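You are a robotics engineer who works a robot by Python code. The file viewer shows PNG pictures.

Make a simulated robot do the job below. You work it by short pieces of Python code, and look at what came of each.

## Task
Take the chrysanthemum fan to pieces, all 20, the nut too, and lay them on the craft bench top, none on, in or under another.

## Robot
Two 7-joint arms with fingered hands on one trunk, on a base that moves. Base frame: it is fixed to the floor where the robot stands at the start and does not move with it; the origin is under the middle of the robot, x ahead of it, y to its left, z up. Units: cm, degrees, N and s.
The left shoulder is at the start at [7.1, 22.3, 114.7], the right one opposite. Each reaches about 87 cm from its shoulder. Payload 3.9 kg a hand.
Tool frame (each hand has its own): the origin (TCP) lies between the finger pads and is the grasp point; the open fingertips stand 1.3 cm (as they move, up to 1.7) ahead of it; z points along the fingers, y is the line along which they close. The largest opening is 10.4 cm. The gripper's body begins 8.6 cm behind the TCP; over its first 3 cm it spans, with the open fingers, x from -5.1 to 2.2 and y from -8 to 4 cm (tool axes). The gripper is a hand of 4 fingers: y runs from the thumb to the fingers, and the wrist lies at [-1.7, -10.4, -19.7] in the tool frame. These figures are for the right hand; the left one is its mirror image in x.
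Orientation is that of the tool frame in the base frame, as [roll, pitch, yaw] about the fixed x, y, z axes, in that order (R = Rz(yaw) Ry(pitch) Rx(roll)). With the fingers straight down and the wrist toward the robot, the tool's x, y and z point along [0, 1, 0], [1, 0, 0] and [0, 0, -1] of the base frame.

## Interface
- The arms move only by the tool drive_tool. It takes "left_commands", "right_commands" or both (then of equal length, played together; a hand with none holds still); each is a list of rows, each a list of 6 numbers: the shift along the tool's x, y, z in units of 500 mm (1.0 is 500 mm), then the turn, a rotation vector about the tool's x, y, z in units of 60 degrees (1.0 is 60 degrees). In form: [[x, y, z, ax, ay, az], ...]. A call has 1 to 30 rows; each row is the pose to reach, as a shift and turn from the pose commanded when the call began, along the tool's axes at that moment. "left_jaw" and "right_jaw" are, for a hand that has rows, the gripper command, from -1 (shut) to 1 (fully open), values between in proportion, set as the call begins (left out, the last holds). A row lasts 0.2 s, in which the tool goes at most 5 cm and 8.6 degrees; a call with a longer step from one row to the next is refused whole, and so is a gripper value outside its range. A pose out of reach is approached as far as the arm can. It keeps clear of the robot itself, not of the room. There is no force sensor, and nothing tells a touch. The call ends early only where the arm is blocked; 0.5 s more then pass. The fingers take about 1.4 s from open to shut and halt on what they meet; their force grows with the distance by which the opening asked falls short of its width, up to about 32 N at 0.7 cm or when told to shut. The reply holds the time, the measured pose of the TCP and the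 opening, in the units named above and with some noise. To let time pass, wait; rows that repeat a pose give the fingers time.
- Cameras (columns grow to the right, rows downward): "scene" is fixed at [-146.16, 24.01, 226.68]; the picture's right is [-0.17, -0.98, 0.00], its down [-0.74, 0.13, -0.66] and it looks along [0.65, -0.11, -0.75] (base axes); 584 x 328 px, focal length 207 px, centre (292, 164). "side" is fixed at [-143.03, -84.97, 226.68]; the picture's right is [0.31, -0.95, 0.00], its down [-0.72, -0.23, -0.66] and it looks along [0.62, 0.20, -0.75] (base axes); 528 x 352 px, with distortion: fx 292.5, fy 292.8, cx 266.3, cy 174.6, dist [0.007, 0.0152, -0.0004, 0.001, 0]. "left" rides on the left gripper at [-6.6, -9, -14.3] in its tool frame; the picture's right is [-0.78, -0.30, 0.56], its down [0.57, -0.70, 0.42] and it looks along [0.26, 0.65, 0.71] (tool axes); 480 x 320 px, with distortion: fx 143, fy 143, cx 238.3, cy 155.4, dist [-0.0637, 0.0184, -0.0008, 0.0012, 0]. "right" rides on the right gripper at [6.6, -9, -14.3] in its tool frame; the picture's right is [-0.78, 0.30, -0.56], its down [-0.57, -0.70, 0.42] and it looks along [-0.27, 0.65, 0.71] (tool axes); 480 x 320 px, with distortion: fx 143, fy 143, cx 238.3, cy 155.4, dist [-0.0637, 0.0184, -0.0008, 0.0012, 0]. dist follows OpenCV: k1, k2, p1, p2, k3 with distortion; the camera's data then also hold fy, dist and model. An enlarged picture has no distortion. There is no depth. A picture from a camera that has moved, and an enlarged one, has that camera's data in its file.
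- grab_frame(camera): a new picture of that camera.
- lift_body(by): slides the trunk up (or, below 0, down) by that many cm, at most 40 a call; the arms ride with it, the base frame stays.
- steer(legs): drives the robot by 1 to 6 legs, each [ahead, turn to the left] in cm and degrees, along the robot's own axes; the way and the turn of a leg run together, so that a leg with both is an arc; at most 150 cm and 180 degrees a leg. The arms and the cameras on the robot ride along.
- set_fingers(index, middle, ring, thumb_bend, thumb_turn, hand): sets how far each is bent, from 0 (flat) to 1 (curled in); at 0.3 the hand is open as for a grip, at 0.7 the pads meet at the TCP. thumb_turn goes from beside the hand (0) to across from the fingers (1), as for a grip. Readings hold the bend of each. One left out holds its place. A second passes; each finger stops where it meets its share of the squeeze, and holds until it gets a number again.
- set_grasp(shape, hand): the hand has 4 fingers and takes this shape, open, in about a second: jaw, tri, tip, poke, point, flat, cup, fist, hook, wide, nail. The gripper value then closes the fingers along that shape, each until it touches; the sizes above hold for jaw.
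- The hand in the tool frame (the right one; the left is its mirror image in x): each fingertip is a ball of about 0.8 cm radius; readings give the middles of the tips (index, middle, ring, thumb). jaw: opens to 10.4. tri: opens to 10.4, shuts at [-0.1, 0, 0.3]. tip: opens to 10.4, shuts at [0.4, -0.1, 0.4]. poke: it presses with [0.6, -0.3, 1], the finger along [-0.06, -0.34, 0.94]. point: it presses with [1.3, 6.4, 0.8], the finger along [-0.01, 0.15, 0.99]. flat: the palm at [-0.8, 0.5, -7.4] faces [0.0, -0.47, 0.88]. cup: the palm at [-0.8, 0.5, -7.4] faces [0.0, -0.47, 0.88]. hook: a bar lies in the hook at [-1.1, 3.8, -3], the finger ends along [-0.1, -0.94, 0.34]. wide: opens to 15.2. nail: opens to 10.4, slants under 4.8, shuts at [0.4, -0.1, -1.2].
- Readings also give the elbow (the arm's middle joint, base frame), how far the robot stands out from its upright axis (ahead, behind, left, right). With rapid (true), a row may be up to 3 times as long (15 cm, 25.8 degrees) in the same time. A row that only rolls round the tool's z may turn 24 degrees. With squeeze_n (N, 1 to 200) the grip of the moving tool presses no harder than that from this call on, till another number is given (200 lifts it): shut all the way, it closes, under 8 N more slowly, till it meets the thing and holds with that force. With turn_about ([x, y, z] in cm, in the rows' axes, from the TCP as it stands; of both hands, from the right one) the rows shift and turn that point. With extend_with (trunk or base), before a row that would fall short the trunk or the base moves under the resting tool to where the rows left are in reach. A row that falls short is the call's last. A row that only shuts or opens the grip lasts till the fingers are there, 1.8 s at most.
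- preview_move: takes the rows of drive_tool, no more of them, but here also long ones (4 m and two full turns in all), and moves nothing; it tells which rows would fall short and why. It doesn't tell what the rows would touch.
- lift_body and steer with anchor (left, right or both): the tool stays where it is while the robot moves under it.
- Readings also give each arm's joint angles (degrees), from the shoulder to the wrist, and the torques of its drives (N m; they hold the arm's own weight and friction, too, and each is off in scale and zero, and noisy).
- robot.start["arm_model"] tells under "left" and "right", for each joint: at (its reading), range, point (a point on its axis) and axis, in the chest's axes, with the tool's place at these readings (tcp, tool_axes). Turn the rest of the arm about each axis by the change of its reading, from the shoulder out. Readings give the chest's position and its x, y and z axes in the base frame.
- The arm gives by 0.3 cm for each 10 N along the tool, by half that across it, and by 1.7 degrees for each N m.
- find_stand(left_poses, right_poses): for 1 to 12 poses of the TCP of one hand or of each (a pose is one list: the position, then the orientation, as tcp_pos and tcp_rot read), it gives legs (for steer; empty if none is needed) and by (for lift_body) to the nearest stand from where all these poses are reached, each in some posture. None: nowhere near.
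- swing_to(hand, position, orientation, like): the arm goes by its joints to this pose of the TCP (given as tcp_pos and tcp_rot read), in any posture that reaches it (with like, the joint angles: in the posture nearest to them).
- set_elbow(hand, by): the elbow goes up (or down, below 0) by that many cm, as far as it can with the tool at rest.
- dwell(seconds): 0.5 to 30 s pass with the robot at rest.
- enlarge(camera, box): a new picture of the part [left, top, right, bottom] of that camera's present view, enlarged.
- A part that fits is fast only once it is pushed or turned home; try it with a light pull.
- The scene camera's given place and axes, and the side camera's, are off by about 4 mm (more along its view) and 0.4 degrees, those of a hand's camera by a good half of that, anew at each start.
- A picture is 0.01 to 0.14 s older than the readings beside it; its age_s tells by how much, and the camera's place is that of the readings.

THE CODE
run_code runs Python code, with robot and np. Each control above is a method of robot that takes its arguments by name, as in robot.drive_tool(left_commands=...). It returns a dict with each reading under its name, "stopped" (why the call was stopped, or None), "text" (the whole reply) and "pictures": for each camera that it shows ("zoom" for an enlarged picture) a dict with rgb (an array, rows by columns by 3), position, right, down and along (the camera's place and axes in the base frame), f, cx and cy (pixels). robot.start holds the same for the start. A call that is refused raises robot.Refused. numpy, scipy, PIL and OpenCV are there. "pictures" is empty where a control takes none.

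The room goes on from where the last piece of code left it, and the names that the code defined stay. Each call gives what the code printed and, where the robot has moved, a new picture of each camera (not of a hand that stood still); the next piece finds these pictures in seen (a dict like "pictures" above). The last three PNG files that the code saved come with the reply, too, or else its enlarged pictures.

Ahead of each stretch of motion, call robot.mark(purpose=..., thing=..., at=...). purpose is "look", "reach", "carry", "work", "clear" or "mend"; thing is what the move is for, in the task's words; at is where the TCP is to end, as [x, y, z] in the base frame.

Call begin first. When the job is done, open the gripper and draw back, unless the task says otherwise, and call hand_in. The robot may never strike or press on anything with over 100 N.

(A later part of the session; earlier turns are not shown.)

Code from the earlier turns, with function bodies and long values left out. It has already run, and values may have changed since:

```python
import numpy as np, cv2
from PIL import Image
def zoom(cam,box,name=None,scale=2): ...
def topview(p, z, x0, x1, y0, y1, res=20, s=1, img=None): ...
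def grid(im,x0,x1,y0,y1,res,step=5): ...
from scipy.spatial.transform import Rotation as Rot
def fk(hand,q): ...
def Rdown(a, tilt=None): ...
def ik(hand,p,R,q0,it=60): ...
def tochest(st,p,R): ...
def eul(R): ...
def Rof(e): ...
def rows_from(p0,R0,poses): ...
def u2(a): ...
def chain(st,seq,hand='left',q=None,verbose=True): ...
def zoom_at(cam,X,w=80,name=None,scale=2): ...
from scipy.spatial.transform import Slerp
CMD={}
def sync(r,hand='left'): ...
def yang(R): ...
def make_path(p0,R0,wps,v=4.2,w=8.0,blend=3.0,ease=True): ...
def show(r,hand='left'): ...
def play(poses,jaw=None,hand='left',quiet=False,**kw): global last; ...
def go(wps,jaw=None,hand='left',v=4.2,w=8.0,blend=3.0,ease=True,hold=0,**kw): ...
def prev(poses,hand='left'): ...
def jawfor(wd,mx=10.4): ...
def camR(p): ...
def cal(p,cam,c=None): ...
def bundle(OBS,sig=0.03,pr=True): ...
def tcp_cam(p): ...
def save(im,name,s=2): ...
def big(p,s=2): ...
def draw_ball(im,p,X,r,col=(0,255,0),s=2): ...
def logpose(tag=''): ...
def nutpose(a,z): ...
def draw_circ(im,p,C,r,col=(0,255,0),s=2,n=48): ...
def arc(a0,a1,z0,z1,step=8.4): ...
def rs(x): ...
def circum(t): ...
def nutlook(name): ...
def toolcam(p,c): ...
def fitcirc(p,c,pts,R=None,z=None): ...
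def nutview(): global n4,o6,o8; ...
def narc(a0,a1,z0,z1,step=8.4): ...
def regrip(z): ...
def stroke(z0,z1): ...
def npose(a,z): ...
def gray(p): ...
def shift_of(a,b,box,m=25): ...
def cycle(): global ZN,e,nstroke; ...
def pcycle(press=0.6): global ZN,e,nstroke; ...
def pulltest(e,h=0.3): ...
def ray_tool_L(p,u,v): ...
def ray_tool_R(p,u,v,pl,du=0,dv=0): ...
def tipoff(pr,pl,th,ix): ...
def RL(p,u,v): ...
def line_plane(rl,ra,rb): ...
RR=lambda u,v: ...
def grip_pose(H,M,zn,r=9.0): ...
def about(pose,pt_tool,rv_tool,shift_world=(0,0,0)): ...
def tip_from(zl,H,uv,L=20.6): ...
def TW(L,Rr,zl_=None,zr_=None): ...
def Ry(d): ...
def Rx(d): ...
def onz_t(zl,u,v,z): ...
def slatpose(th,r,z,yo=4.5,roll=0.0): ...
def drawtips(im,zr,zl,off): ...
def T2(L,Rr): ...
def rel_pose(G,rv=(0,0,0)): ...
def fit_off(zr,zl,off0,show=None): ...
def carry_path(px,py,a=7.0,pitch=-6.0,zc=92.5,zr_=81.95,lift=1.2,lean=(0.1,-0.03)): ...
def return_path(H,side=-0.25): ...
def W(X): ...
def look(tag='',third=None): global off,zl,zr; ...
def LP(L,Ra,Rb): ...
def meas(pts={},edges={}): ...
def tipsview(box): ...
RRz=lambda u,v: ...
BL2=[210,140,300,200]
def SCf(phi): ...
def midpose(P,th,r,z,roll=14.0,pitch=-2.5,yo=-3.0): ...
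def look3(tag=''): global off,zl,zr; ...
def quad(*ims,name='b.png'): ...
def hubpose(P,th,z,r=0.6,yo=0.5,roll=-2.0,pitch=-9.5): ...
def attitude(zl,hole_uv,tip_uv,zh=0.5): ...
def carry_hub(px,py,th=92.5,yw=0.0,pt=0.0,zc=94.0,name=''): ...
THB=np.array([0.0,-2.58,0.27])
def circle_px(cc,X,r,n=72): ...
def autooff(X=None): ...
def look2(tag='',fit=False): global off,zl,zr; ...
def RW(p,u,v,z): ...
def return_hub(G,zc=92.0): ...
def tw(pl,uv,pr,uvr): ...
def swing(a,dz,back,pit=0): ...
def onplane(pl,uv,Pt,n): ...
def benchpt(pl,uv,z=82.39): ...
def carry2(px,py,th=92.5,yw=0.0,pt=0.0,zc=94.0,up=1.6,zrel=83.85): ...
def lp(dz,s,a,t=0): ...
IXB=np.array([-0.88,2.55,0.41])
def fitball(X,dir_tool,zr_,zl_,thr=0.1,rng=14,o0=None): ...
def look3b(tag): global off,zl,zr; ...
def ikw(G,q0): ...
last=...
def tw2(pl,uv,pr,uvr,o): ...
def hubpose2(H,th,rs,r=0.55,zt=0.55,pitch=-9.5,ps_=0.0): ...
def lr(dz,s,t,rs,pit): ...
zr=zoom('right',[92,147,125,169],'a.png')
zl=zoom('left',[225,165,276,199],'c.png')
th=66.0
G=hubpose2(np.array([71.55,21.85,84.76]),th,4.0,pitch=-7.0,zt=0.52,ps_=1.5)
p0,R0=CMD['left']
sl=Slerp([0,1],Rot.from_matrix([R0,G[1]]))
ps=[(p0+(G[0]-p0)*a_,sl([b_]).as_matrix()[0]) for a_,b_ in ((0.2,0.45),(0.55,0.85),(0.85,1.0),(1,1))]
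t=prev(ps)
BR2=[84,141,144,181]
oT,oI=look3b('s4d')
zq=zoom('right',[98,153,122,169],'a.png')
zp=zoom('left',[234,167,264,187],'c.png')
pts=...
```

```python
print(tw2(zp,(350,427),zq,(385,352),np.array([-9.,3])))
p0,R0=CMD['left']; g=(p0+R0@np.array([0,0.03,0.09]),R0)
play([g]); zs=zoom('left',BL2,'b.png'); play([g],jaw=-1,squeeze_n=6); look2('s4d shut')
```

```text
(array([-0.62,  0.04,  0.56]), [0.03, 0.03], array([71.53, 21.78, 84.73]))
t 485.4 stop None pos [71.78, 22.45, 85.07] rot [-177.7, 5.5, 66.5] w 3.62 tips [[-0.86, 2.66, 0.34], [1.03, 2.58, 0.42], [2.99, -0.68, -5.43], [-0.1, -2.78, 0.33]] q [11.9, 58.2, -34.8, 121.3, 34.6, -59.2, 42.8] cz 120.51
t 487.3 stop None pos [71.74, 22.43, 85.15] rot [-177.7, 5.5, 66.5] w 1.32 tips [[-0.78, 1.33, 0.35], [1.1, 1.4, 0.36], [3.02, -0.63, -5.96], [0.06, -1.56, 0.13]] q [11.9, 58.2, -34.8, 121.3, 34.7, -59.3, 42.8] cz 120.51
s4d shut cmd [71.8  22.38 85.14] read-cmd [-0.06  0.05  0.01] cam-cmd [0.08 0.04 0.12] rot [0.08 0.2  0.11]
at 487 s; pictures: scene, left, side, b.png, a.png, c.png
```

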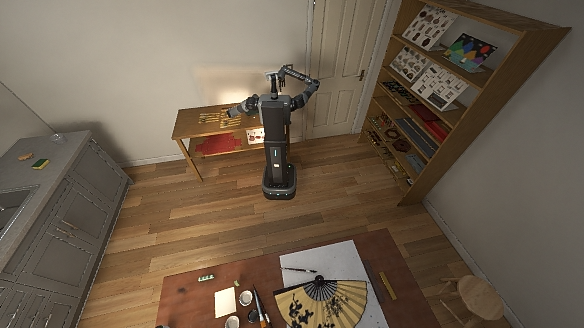

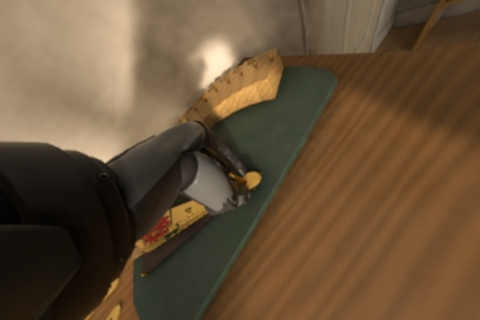

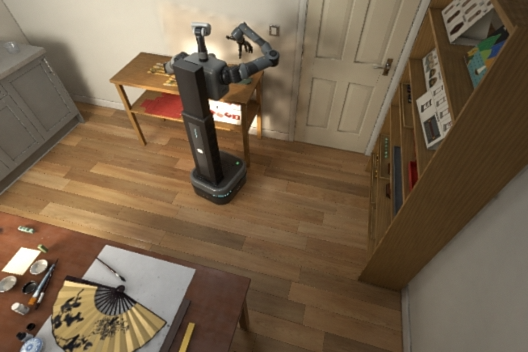

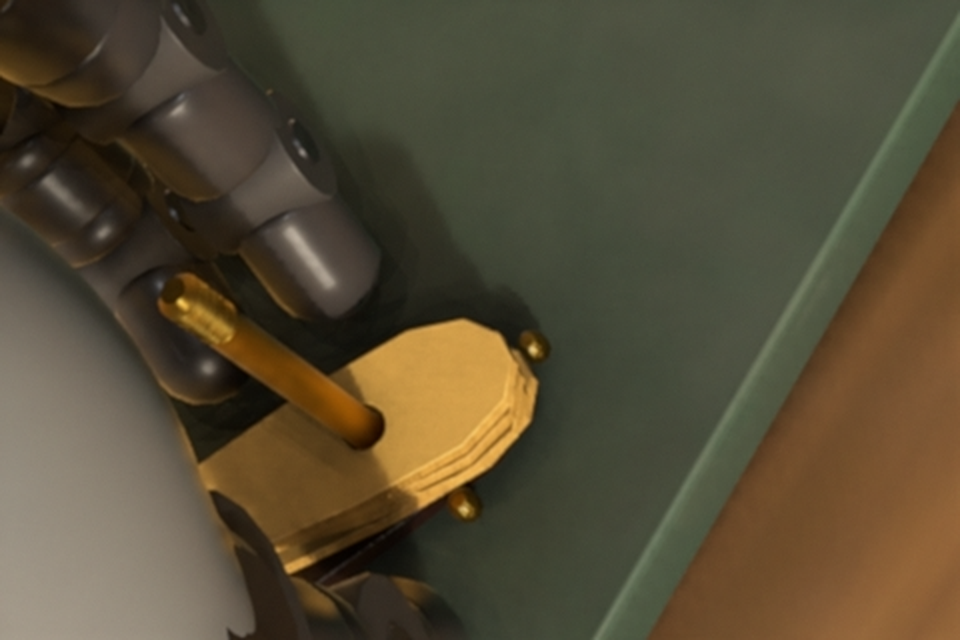

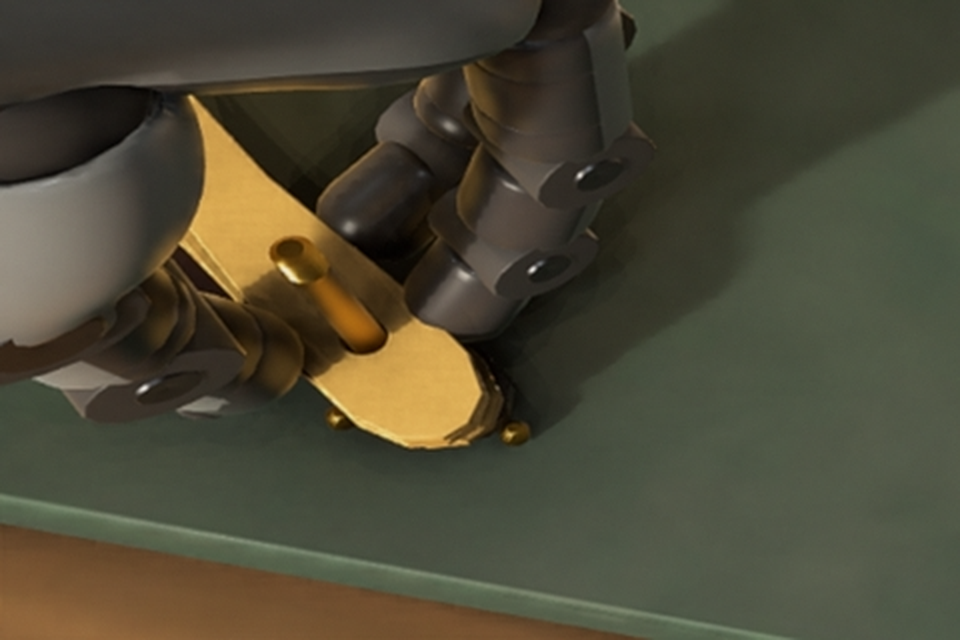

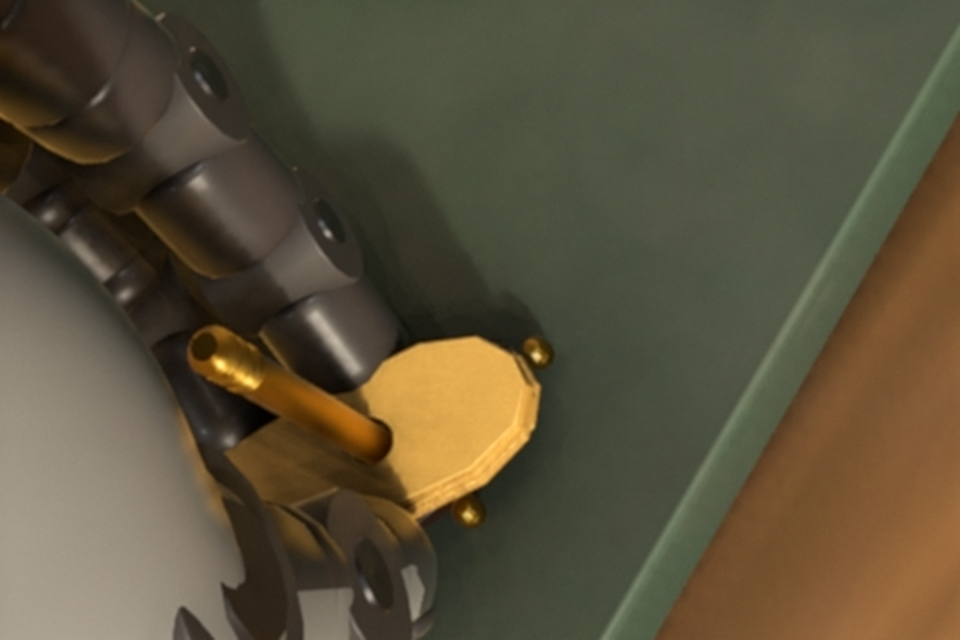

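```python
g0=CMD['left']; e=np.r_[u2(th),0]; ey=np.r_[u2(th-90),0]; HP2=np.array([-0.6,-0.15,0.58]); H0=g0[0]+g0[1]@HP2
def lr(dz,s,t,rs,pit):
    R=Rdown(th-90)@Ry(1.5)@Rx(rs)@Ry(pit)@Rx(-2); return (H0+e*s+ey*t+[0,0,dz]-R@HP2,R)
print(np.abs(lr(0,0,0,4,-7)[0]-g0[0]).max())
ps=[lr(0.0,-0.02,0.1,4,-7),lr(0.08,-0.04,0.17,3.5,-6.5),lr(0.3,-0.05,0.19,2.5,-5.5),lr(0.6,-0.05,0.19,1.5,-4.5)]
robot.mark(purpose='work',thing='slat 4 off the post',at=(g0[0]+[0,0,4.1]).round(1).tolist())
play(ps); look2('s4d up'); zb=zoom('left',[120,140,300,300],'b.png')
```

```text
0.0
t 488.6 stop None pos [72.08, 22.3, 85.8] rot [179.3, 3.1, 65.9] w 1.06 tips [[-0.79, 0.96, 0.29], [1.15, 1.19, 0.34], [2.97, -0.44, -6.42], [0.04, -1.22, 0.18]] q [11.0, 58.1, -35.1, 122.8, 29.6, -58.9, 43.8] cz 120.51
s4d up cmd [71.92 22.25 85.77] read-cmd [0.16 0.05 0.03] cam-cmd [ 0.13 -0.02  0.17] rot [-0.09 -0.27 -0.05]
at 489 s; pictures: scene, left, side, a.png, c.png, b.png
```

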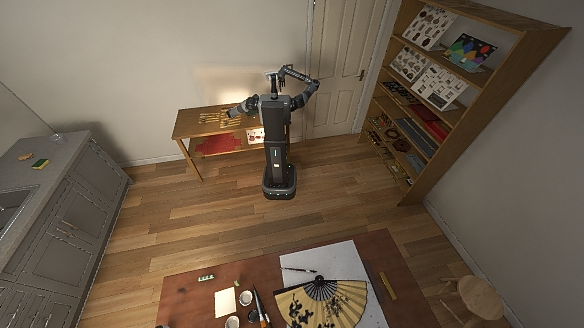

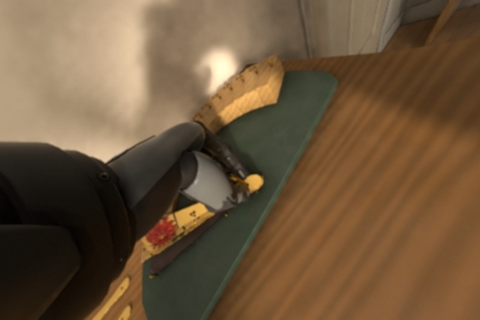

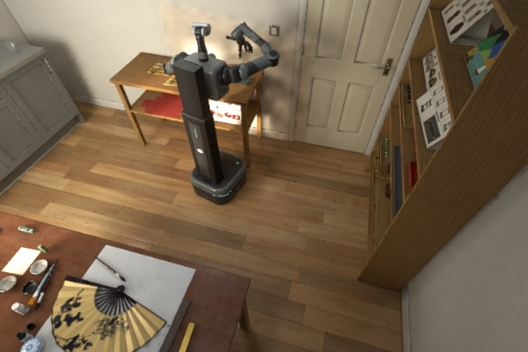

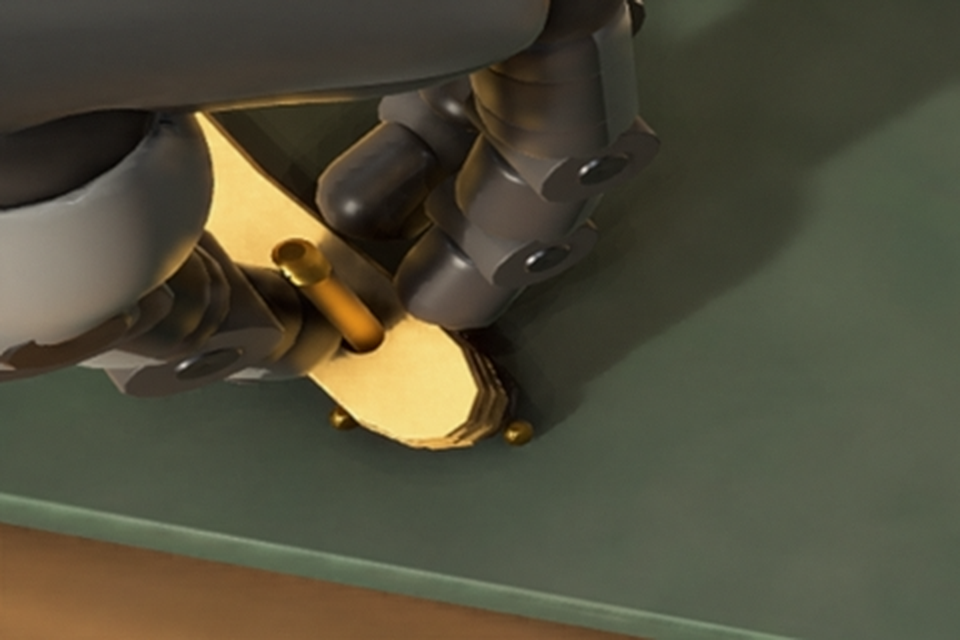

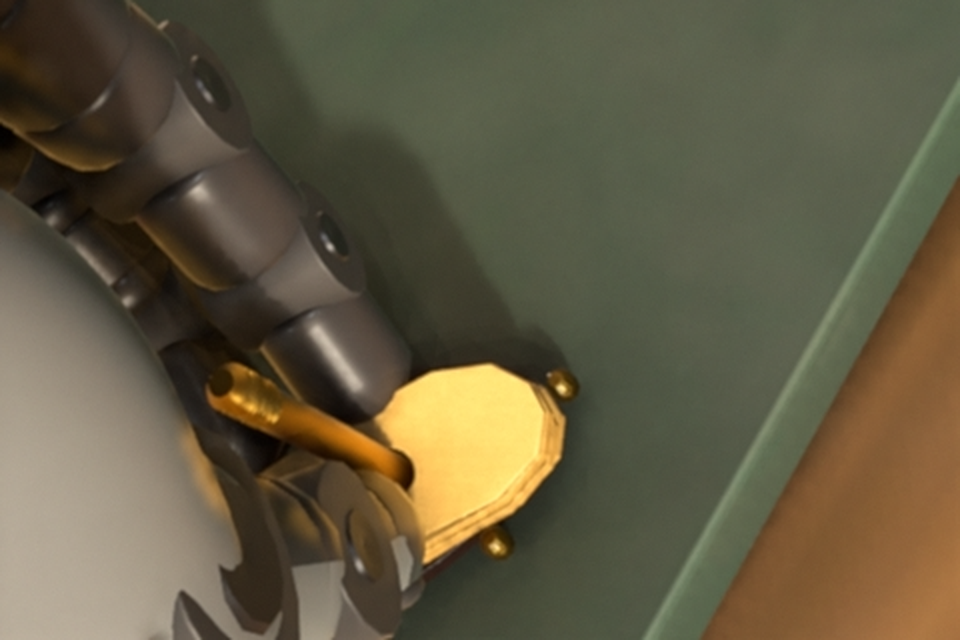

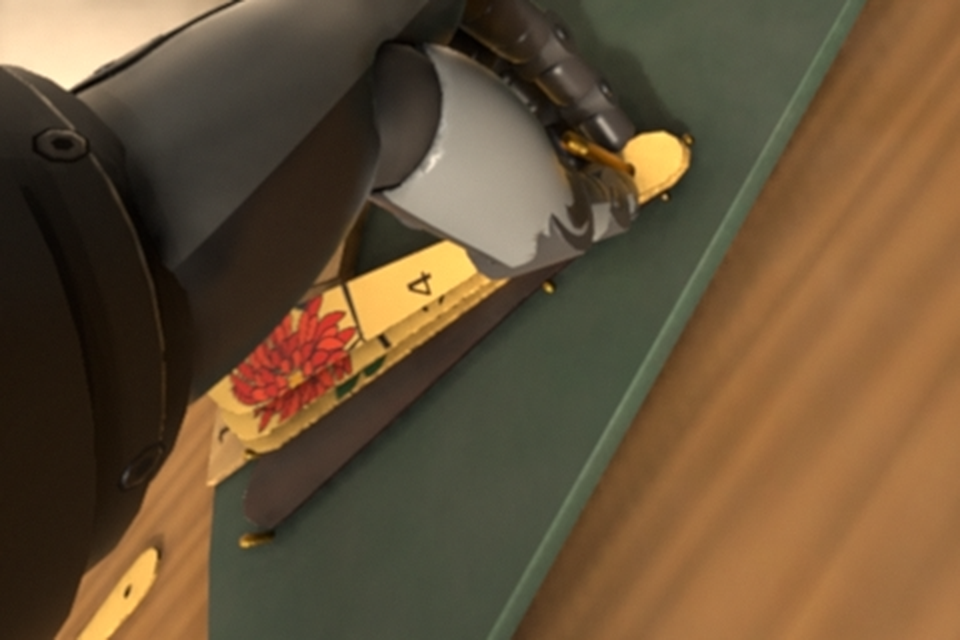

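```python
robot.mark(purpose='mend',thing='slat 4, grip anew',at=CMD['left'][0].round(1).tolist())
play([CMD['left']],jaw=jawfor(3.6)); oT,oI=look3b('s4e')
zq=zoom('right',[97,152,124,170],'a.png'); zp=zoom('left',[228,168,267,194],'c.png'); zb=zoom('left',[152,215,220,270],'b.png')
```

```text
t 490.1 stop None pos [72.07, 22.29, 85.79] rot [179.4, 3.1, 65.9] w 3.6 tips [[-0.9, 2.64, 0.39], [1.19, 2.53, 0.37], [3.02, -0.69, -5.36], [-0.04, -2.62, 0.31]] q [11.0, 58.1, -35.1, 122.8, 29.6, -58.9, 43.8] cz 120.51
s4e cmd [71.92 22.25 85.77] read-cmd [0.15 0.04 0.02] cam-cmd [ 0.13 -0.03  0.16] rot [-0.08 -0.22 -0.06]
(np.float64(25.891295195948054), array([-12.,   5.])) (np.float64(27.815050037827444), array([-9.,  4.]))
at 490 s; pictures: scene, left, side, a.png, c.png, b.png
```

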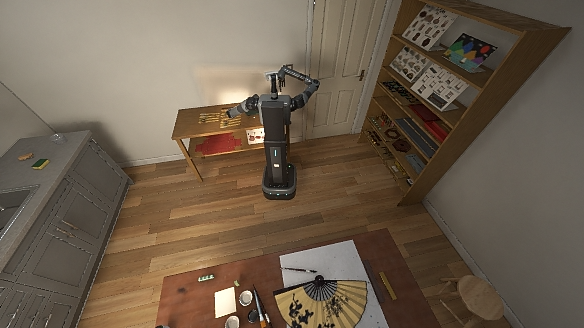

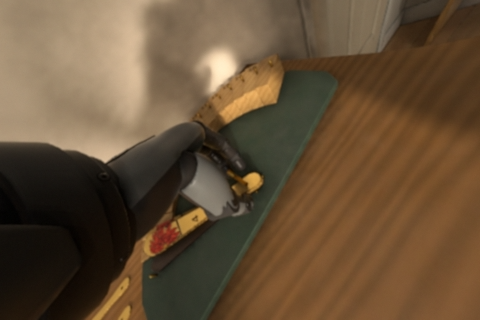

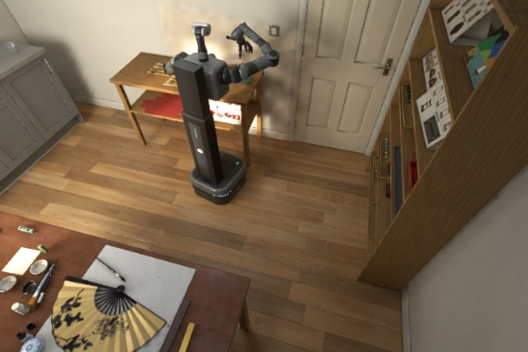

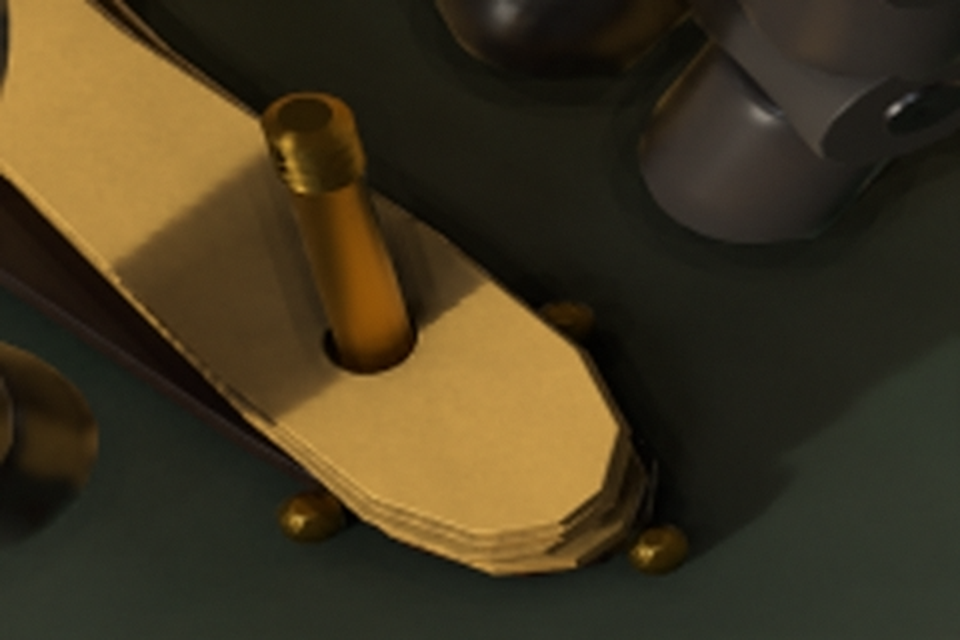

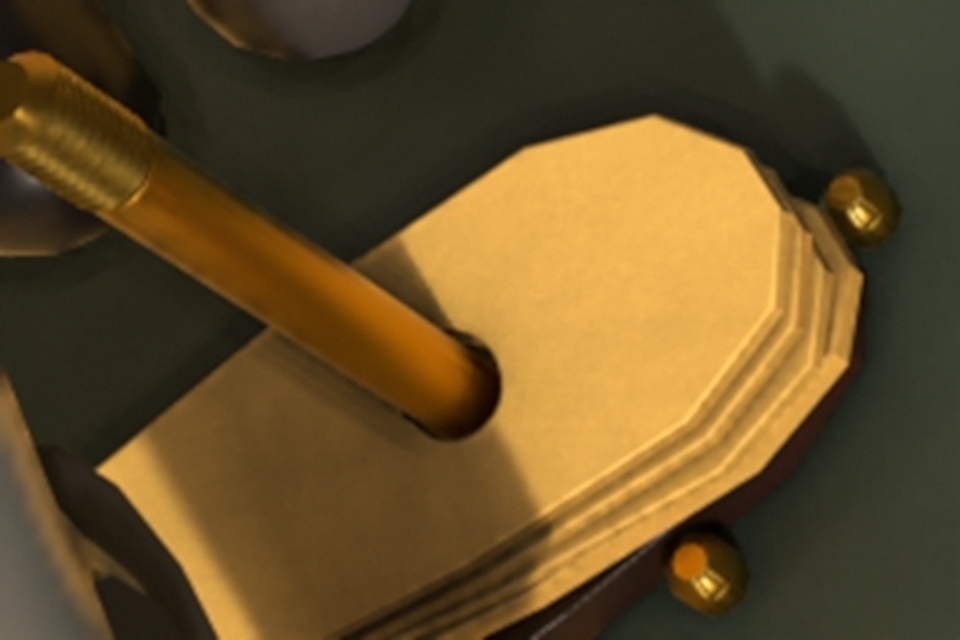

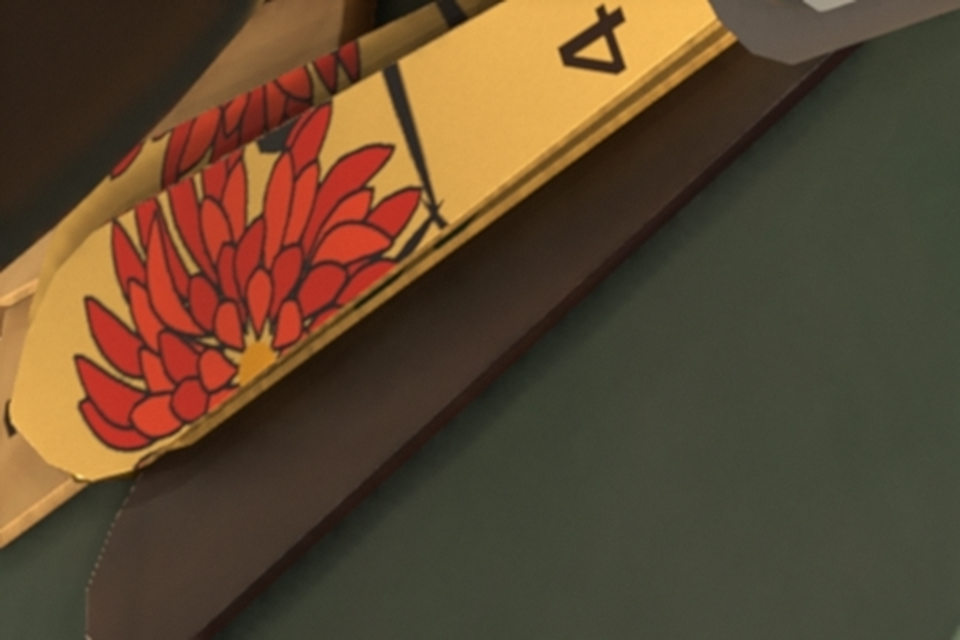

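```python
pts={'hole':((450,385),(371,345)),'L1':((687,418),(370,493)),'L2':((772,307),(472,530)),'L3':((778,207),(557,524)),'R1':((745,150),(603,490)),'R2':((655,115),(619,429)),'R3':((525,149),(578,351)),'pinB':((845,190),(652,543)),'pinC':((690,557),(303,514)),'shadowB':((790,65),(790,468)),'s1 L2':((846,367),(492,574))}
o=(oT+oI)/2
Q={k_:tw2(zp,a_,zq,b_,o) for k_,(a_,b_) in pts.items()}
for k_ in Q: print(k_,Q[k_])
X=np.array([Q[k_][0] for k_ in ('hole','L1','L2','L3','R1','R2','R3')]); co=np.linalg.lstsq(np.c_[X[:,:2],np.ones(len(X))],X[:,2],rcond=None)[0]; print('z=',co.round(3),'roll',np.degrees(np.arctan(co[1])).round(1),'pitch',np.degrees(np.arctan(co[0])).round(1))
Tp=tip_from(zb,Q['hole'][0],(22,440)); Tw=W(Tp); d=(Tw-Q['hole'][2])/20.6; print(Tw,np.degrees(np.arctan2(d[1],d[0])),np.degrees(np.arcsin(d[2])))
b_=(Q['L3'][2]+Q['R1'][2])/2; print(np.degrees(np.arctan2(*(Q['hole'][2]-b_)[1::-1])))
```

```text
hole (array([-0.53, -0.24,  0.97]), [0.02, 0.02], array([71.48, 21.81, 84.83]))
L1 (array([-1.53, -0.98,  1.2 ]), [0.06, 0.06], array([70.39, 21.19, 84.64]))
L2 (array([-2.2 , -0.72,  1.18]), [0.05, 0.05], array([70.36, 20.47, 84.7 ]))
L3 (array([-2.5 , -0.31,  1.12]), [0.02, 0.02], array([70.61, 20.03, 84.78]))
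R1 (array([-2.47,  0.07,  1.1 ]), [0.03, 0.03], array([70.97, 19.91, 84.8 ]))
R2 (array([-2.16,  0.44,  0.93]), [0.03, 0.03], array([71.44, 20.05, 84.96]))
R3 (array([-1.46,  0.65,  0.85]), [0.03, 0.03], array([71.92, 20.61, 85.  ]))
pinB (array([-2.57,  0.21,  2.26]), [0.02, 0.02], array([71.05, 19.7 , 83.65]))
pinC (array([-1.01, -1.24,  2.03]), [0.02, 0.02], array([70.35, 21.72, 83.78]))
shadowB (array([-2.46,  1.36,  2.73]), [0.06, 0.06], array([72.14, 19.31, 83.18]))
s1 L2 (array([-2.15, -0.7 ,  2.21]), [0.03, 0.03], array([70.38, 20.45, 83.67]))
z= [-0.079 -0.206  0.873] roll -11.6 pitch -4.5
[78.57 41.15 84.78] 69.86717859241114 -0.13906756254921737
69.4439547804162
at 490 s; pictures: none, as the robot has not moved
```

```python
th=67.0
def hubpose3(H,th,rs,r=0.58,zt=0.3,yt=-0.1,pitch=-6.0,ps_=0.0):
    R=Rdown(th-90)@Ry(ps_)@Rx(rs)@Ry(pitch)@Rx(-2)
    return (np.array(H)-R@np.array([-r,yt,zt]),R)
G=hubpose3(Q['hole'][2],th,-10.5)
p0,R0=CMD['left']; sl=Slerp([0,1],Rot.from_matrix([R0,G[1]]))
ps=[(p0+(G[0]-p0)*a_,sl([b_]).as_matrix()[0]) for a_,b_ in ((0.15,0.45),(0.5,0.85),(0.85,1.0),(1,1))]
t=prev(ps); assert 'every row' in t,t; print(t)
play(ps); oT,oI=look3b('s4e'); zq=zoom('right',[97,152,124,170],'b.png'); zp=zoom('left',[228,164,267,190],'c.png')
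```

```text
every row is in reach
left fingertips at the last pose, as now bent (base frame): [[73.8, 20.5, 85.4], [74.5, 22.4, 85.2], [71.5, 26.3, 89.9], [69.5, 23.3, 84.2]]
t 491.3 stop None pos [71.76, 22.47, 85.35] rot [167.2, 6.1, 65.7] w 3.59 tips [[-0.9, 2.64, 0.39], [1.19, 2.53, 0.37], [3.02, -0.69, -5.36], [-0.04, -2.62, 0.31]] q [-0.8, 55.3, -31.1, 123.1, 14.9, -43.8, 47.5] cz 120.6
s4e cmd [71.76 22.35 85.08] read-cmd [0.   0.12 0.27] cam-cmd [0.15 0.   0.33] rot [-0.28 -0.3  -0.13]
(np.float64(21.86536528170821), array([3., 3.])) (np.float64(26.637774427142357), array([3., 2.]))
at 491 s; pictures: scene, left, side, a.png, b.png, c.png
```

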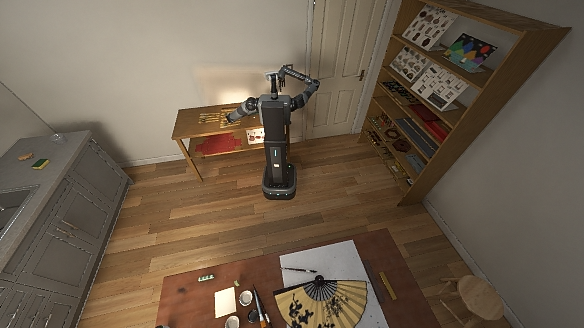

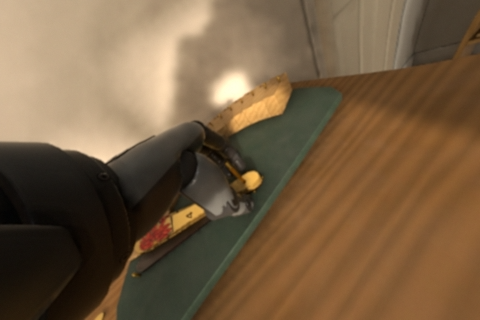

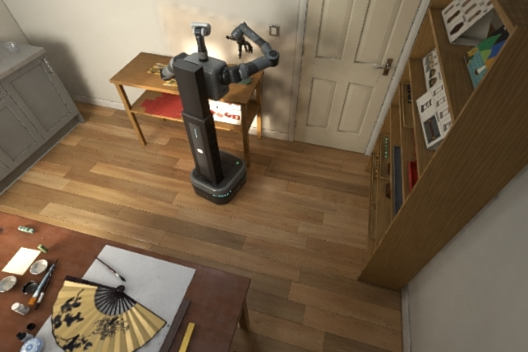

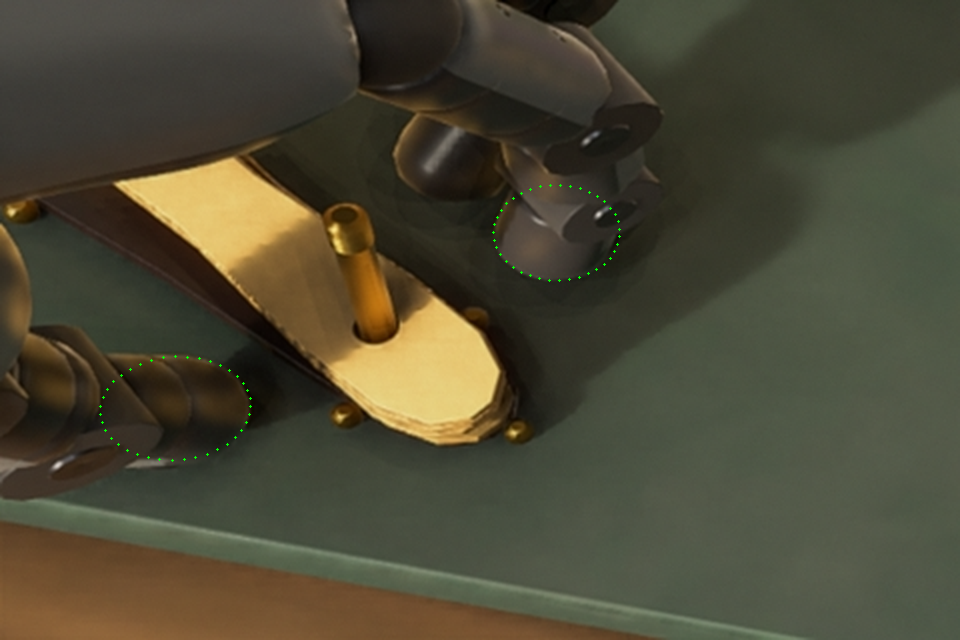

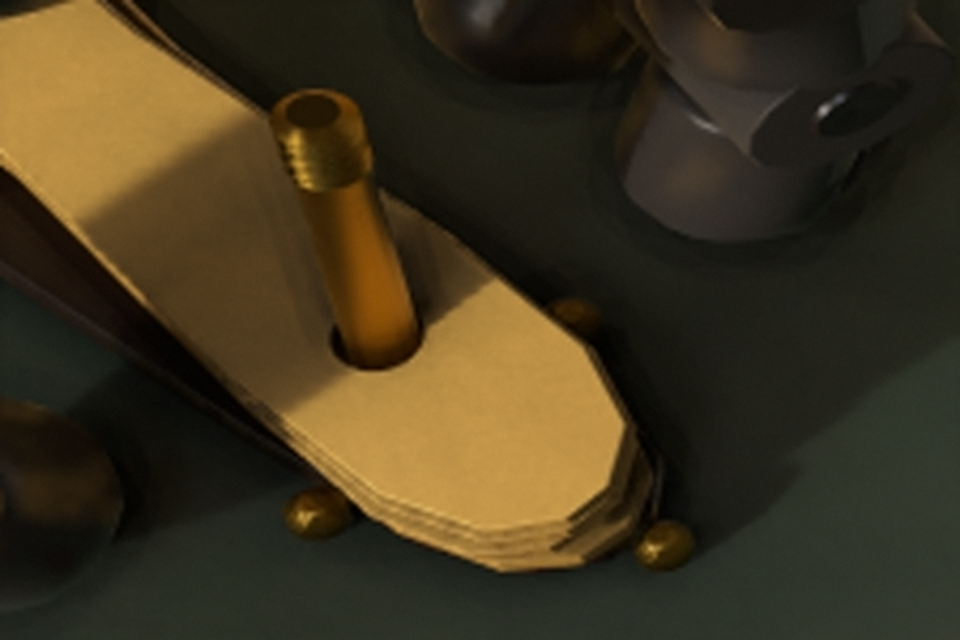

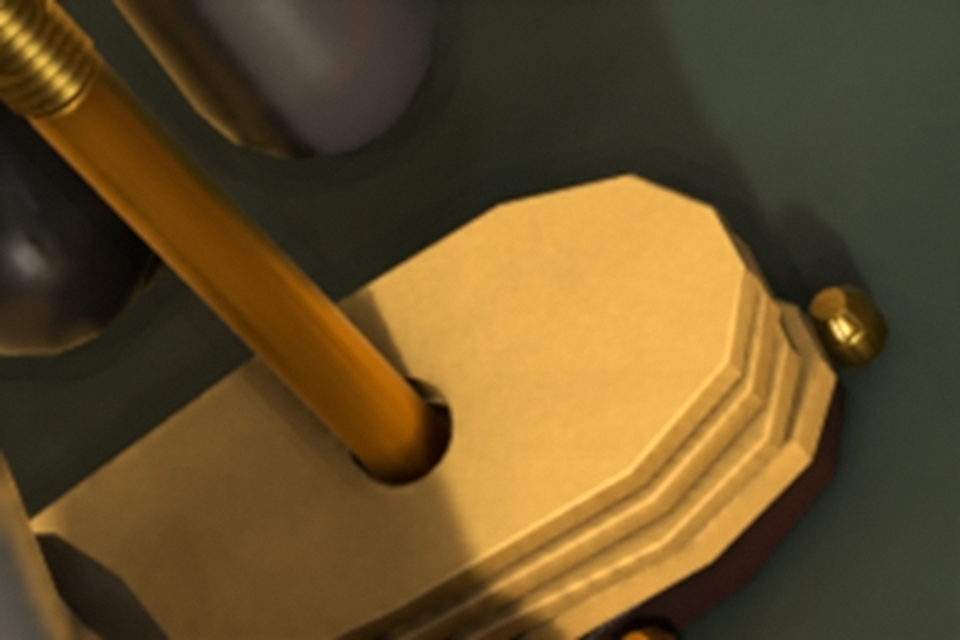

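```python
import inspect
oT=(3,3);oI=(3,2)
pts={'hole':((400,430),(378,341)),'L1':((632,470),(378,490)),'L2':((727,360),(480,526)),'L3':((745,265),(565,521)),'R1':((712,208),(610,486)),'R2':((633,175),(626,425)),'R3':((498,206),(586,346)),'pinB':((830,305),(660,540))}
for k,(a,b) in pts.items():
    try:
        print(k, tw2(zp,a,zq,b,oT))
    except Exception as ex:
        print(k,ex)
print(CMD)
```

```text
hole (array([-0.59, -0.13,  0.43]), [0.02, 0.02], array([71.47, 21.79, 84.7 ]))
L1 (array([-1.55, -0.91,  0.63]), [0.06, 0.06], array([70.41, 21.18, 84.43]))
L2 (array([-2.23, -0.65,  0.68]), [0.05, 0.05], array([70.37, 20.45, 84.51]))
L3 (array([-2.55, -0.25,  0.71]), [0.03, 0.03], array([70.61, 20.  , 84.6 ]))
R1 (array([-2.52,  0.13,  0.7 ]), [0.03, 0.03], array([70.96, 19.89, 84.69]))
R2 (array([-2.22,  0.52,  0.64]), [0.04, 0.04], array([71.43, 20.03, 84.8 ]))
R3 (array([-1.51,  0.76,  0.55]), [0.03, 0.03], array([71.92, 20.6 , 84.87]))
pinB (array([-2.52,  0.02,  1.98]), [0.03, 0.03], array([71.06, 19.7 , 83.42]))
{'left': (array([71.75831756, 22.35294075, 85.08328773]), array([[ 0.40612517,  0.90014267,  0.15749769],
       [ 0.90801927, -0.37812486, -0.18034021],
       [-0.10277812,  0.21625163, -0.97091292]])), 'right': (array([ 65.51,   0.86, 112.85]), array([[ 2.02787295e-01,  9.79222811e-01,  1.19920208e-16],
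       [ 9.79222811e-01, -2.02787295e-01, -2.48342812e-17],
       [ 0.00000000e+00,  1.22464680e-16, -1.00000000e+00]]))}
at 491 s; pictures: none, as the robot has not moved
```

```python
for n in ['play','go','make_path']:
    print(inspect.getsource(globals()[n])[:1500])
print(THB,IXB,BL2,BR2)
oT,oI=look3b('s4')
print(last['left_fingertips'],last['left_gripper_width'],last['left_joint angles'])
r=robot.grab_frame(camera='left'); Image.fromarray(r['pictures']['left']['rgb']).resize((960,640),Image.LANCZOS).save('b.png')
```

```text
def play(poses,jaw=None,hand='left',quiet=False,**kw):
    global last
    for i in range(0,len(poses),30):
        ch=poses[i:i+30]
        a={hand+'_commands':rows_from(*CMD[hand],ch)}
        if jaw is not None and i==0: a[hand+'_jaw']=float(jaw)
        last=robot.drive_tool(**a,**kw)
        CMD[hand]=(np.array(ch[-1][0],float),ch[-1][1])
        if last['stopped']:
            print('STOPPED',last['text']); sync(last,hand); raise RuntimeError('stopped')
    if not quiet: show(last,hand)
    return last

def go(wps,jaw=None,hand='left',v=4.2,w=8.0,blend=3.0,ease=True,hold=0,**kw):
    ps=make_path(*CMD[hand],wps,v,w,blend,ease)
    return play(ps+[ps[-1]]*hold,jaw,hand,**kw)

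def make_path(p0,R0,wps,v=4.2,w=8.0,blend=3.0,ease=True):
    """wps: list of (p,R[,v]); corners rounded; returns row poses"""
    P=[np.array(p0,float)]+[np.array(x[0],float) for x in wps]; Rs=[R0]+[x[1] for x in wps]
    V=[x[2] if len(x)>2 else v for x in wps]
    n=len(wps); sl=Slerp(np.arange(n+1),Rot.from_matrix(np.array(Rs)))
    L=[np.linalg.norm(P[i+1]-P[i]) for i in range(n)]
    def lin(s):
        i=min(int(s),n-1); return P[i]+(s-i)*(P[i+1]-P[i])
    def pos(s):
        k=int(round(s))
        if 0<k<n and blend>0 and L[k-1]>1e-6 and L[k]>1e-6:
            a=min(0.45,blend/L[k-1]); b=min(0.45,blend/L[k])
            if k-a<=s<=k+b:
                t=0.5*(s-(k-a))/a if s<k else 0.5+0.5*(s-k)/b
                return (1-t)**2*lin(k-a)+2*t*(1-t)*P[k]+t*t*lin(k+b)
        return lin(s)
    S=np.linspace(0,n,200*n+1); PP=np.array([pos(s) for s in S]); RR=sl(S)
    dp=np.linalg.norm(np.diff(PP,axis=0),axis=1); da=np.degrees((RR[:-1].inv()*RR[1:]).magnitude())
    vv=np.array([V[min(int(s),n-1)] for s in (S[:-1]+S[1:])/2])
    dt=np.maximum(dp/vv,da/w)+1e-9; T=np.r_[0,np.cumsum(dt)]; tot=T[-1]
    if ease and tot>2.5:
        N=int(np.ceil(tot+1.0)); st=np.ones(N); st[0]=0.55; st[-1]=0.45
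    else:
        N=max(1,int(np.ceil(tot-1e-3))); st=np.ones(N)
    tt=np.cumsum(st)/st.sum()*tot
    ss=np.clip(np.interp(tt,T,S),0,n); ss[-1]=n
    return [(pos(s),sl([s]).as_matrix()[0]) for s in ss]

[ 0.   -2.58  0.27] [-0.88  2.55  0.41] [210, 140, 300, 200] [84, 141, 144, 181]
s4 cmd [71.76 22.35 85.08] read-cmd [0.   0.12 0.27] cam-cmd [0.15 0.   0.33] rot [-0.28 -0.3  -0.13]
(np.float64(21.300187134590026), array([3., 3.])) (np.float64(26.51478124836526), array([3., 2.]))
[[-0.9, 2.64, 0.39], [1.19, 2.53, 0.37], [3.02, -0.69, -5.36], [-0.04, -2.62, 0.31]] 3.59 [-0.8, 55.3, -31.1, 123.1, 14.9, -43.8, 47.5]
at 491 s; pictures: c.png, a.png, b.png
```

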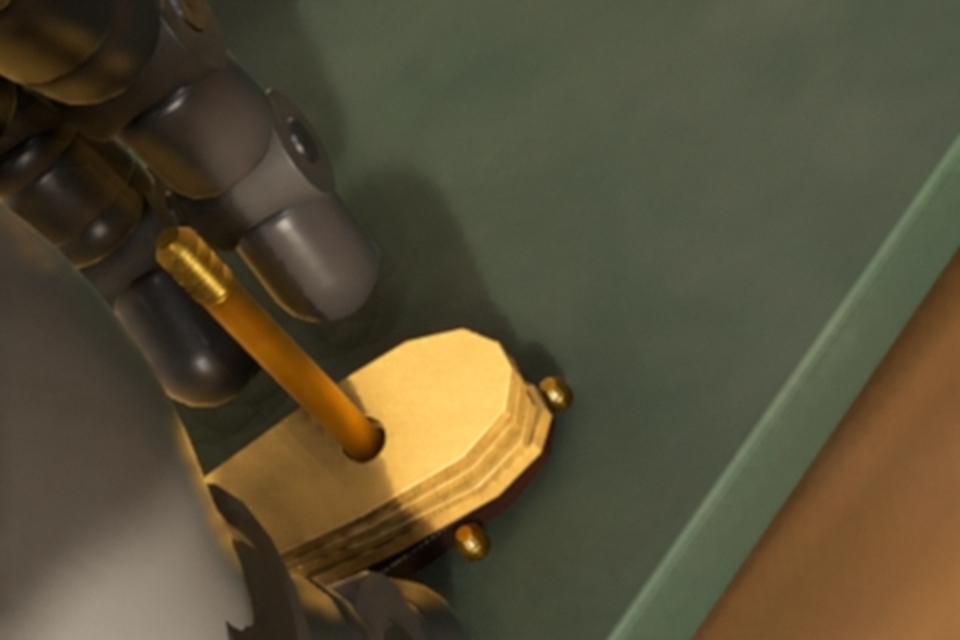

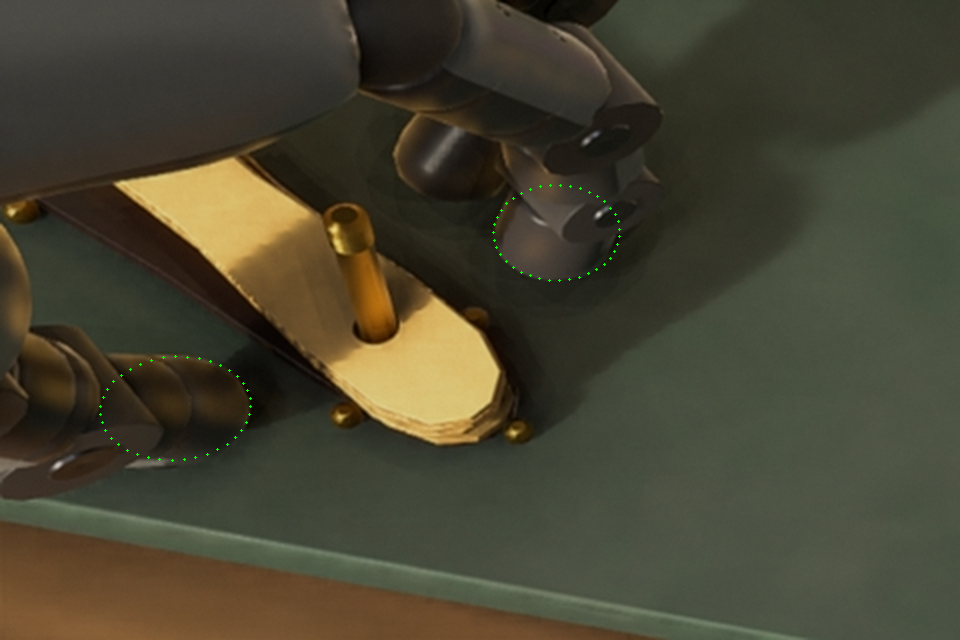

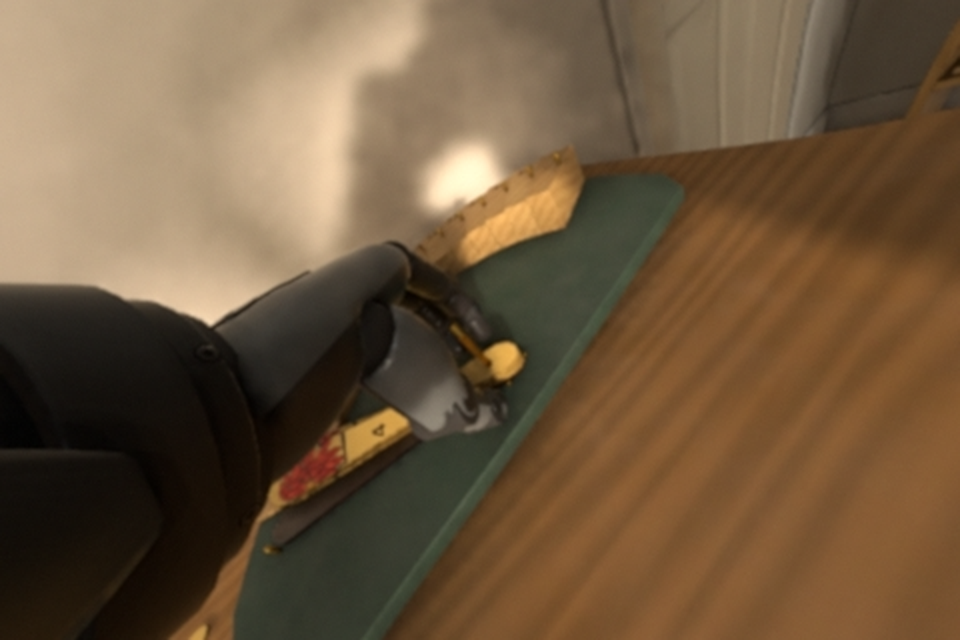

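```python
p0,R0=CMD['left']
G=(p0+R0@np.array([0,0,0.15]),R0)
robot.mark(purpose='reach',thing='slat 4',at=[float(v) for v in G[0]])
play([G,G],jaw=jawfor(2.8))
oT,oI=look3b('s4b')
```

```text
t 492.2 stop None pos [71.9, 22.25, 84.94] rot [167.3, 6.1, 65.7] w 2.75 tips [[-0.9, 2.14, 0.29], [1.08, 2.1, 0.28], [2.97, -0.71, -5.81], [-0.07, -1.65, 0.15]] q [-0.8, 54.9, -31.4, 122.7, 14.6, -43.6, 47.5] cz 120.58
s4b cmd [71.78 22.33 84.94] read-cmd [ 0.12 -0.08  0.  ] cam-cmd [-0.02  0.03  0.11] rot [-0.25 -0.21  0.02]
(np.float64(13.66492081590648), array([-17.,   0.])) (np.float64(27.9170476205923), array([-12.,  13.]))
at 492 s; pictures: scene, left, side, c.png, a.png
```

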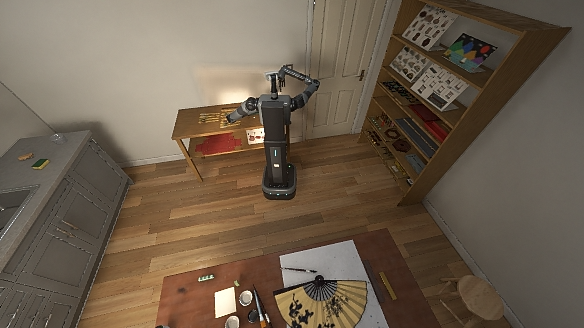

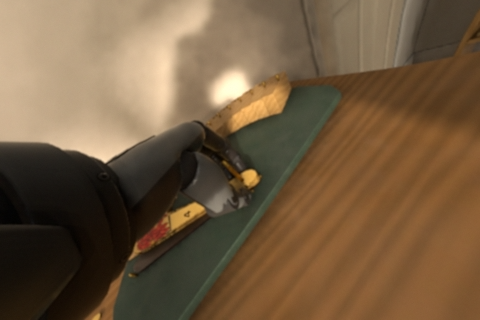

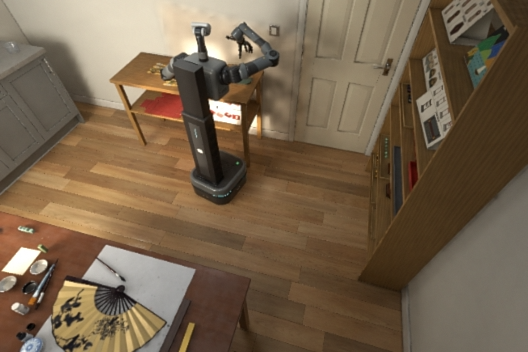

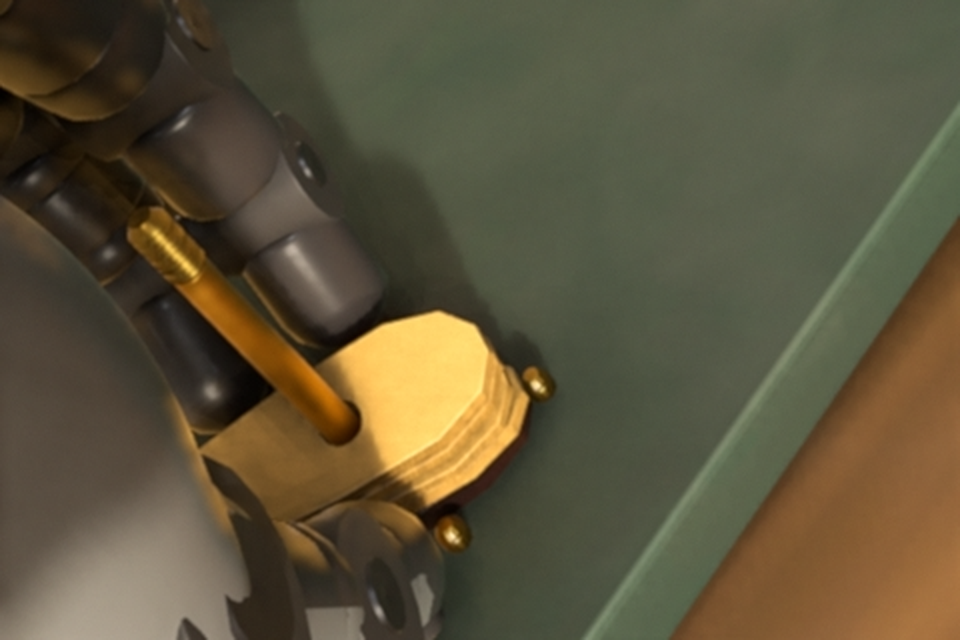

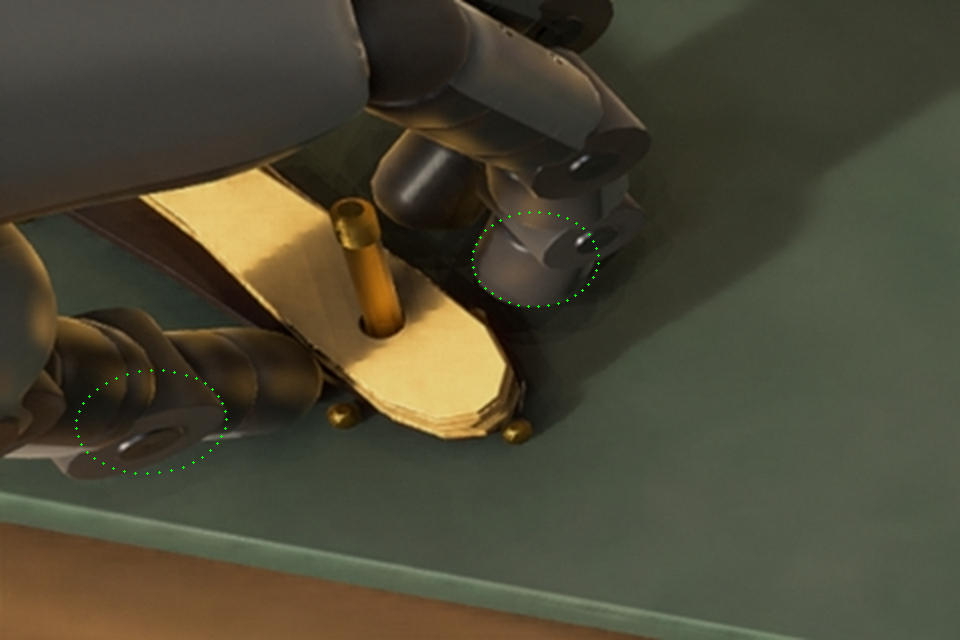

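```python
zp=zoom('left',[225,150,275,190],'c.png'); zq=zoom('right',[90,150,130,177],'a.png')
zz=zoom('right',[66,140,126,180],'b.png')
print(zp['f'],zq['f'],zp['rgb'].shape,zq['rgb'].shape)
for o in [(3,3),(-12,13)]:
    print(tw2(zl,(338,425),zr,(380,326),o))
print(last['text'][:3000])
```

```text
1136.5 1535.9 (320, 480, 3) (320, 480, 3)
(array([-0.42,  0.15,  0.34]), [0.01, 0.01], array([71.8 , 21.83, 84.68]))
(array([-0.26,  0.38,  0.68]), [0.01, 0.01], array([72.13, 21.82, 84.39]))
clock: 492.2
left_tcp_pos: [71.9, 22.25, 84.94]
left_tcp_rot: [167.3, 6.1, 65.7]
left_gripper_width: 2.75
left_shape: tri
left_bend: [0.61, 0.61, 0.98, 0.61, 1.0]
left_fingertips: [[-0.9, 2.14, 0.29], [1.08, 2.1, 0.28], [2.97, -0.71, -5.81], [-0.07, -1.65, 0.15]]
left_joint angles: [-0.8, 54.9, -31.4, 122.7, 14.6, -43.6, 47.5]
left_joint torques: [6.63, 4.34, 8.52, 3.73, -1.2, 0.57, -0.09]
left_elbow: [34.43, 55.28, 102.74]
right_tcp_pos: [65.44, 0.78, 112.88]
right_tcp_rot: [180.0, 0.0, 78.4]
right_gripper_width: 10.38
right_shape: jaw
right_bend: [0.3, 0.3, 0.3, 0.3, 0.98]
right_fingertips: [[1.22, 5.87, 0.22], [-1.12, 5.98, 0.41], [-3.49, 5.91, 0.04], [-0.05, -5.99, 0.12]]
right_joint angles: [83.9, 53.9, -53.5, 109.8, -113.8, 94.3, -110.9]
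right_joint torques: [18.13, 4.87, 6.64, -2.46, 0.01, -0.31, 0.14]
right_elbow: [42.12, -29.95, 125.81]
left joints allow a turn about the tool's z of: [40.0, -110.0]
trunk travel left (down, up): [-65.9, 28.1]
robot x, y, heading: [16.43, 13.22, -11.7]
stands out: [58.2, 24.2, 53.1, 43.6]
chest position: [16.47, 12.86, 120.58]
chest axes: [[0.9794, -0.2019, 0.0001], [0.2019, 0.9794, 0.0], [-0.0001, 0.0, 1.0]]
at 492 s; pictures: c.png, a.png, b.png
```

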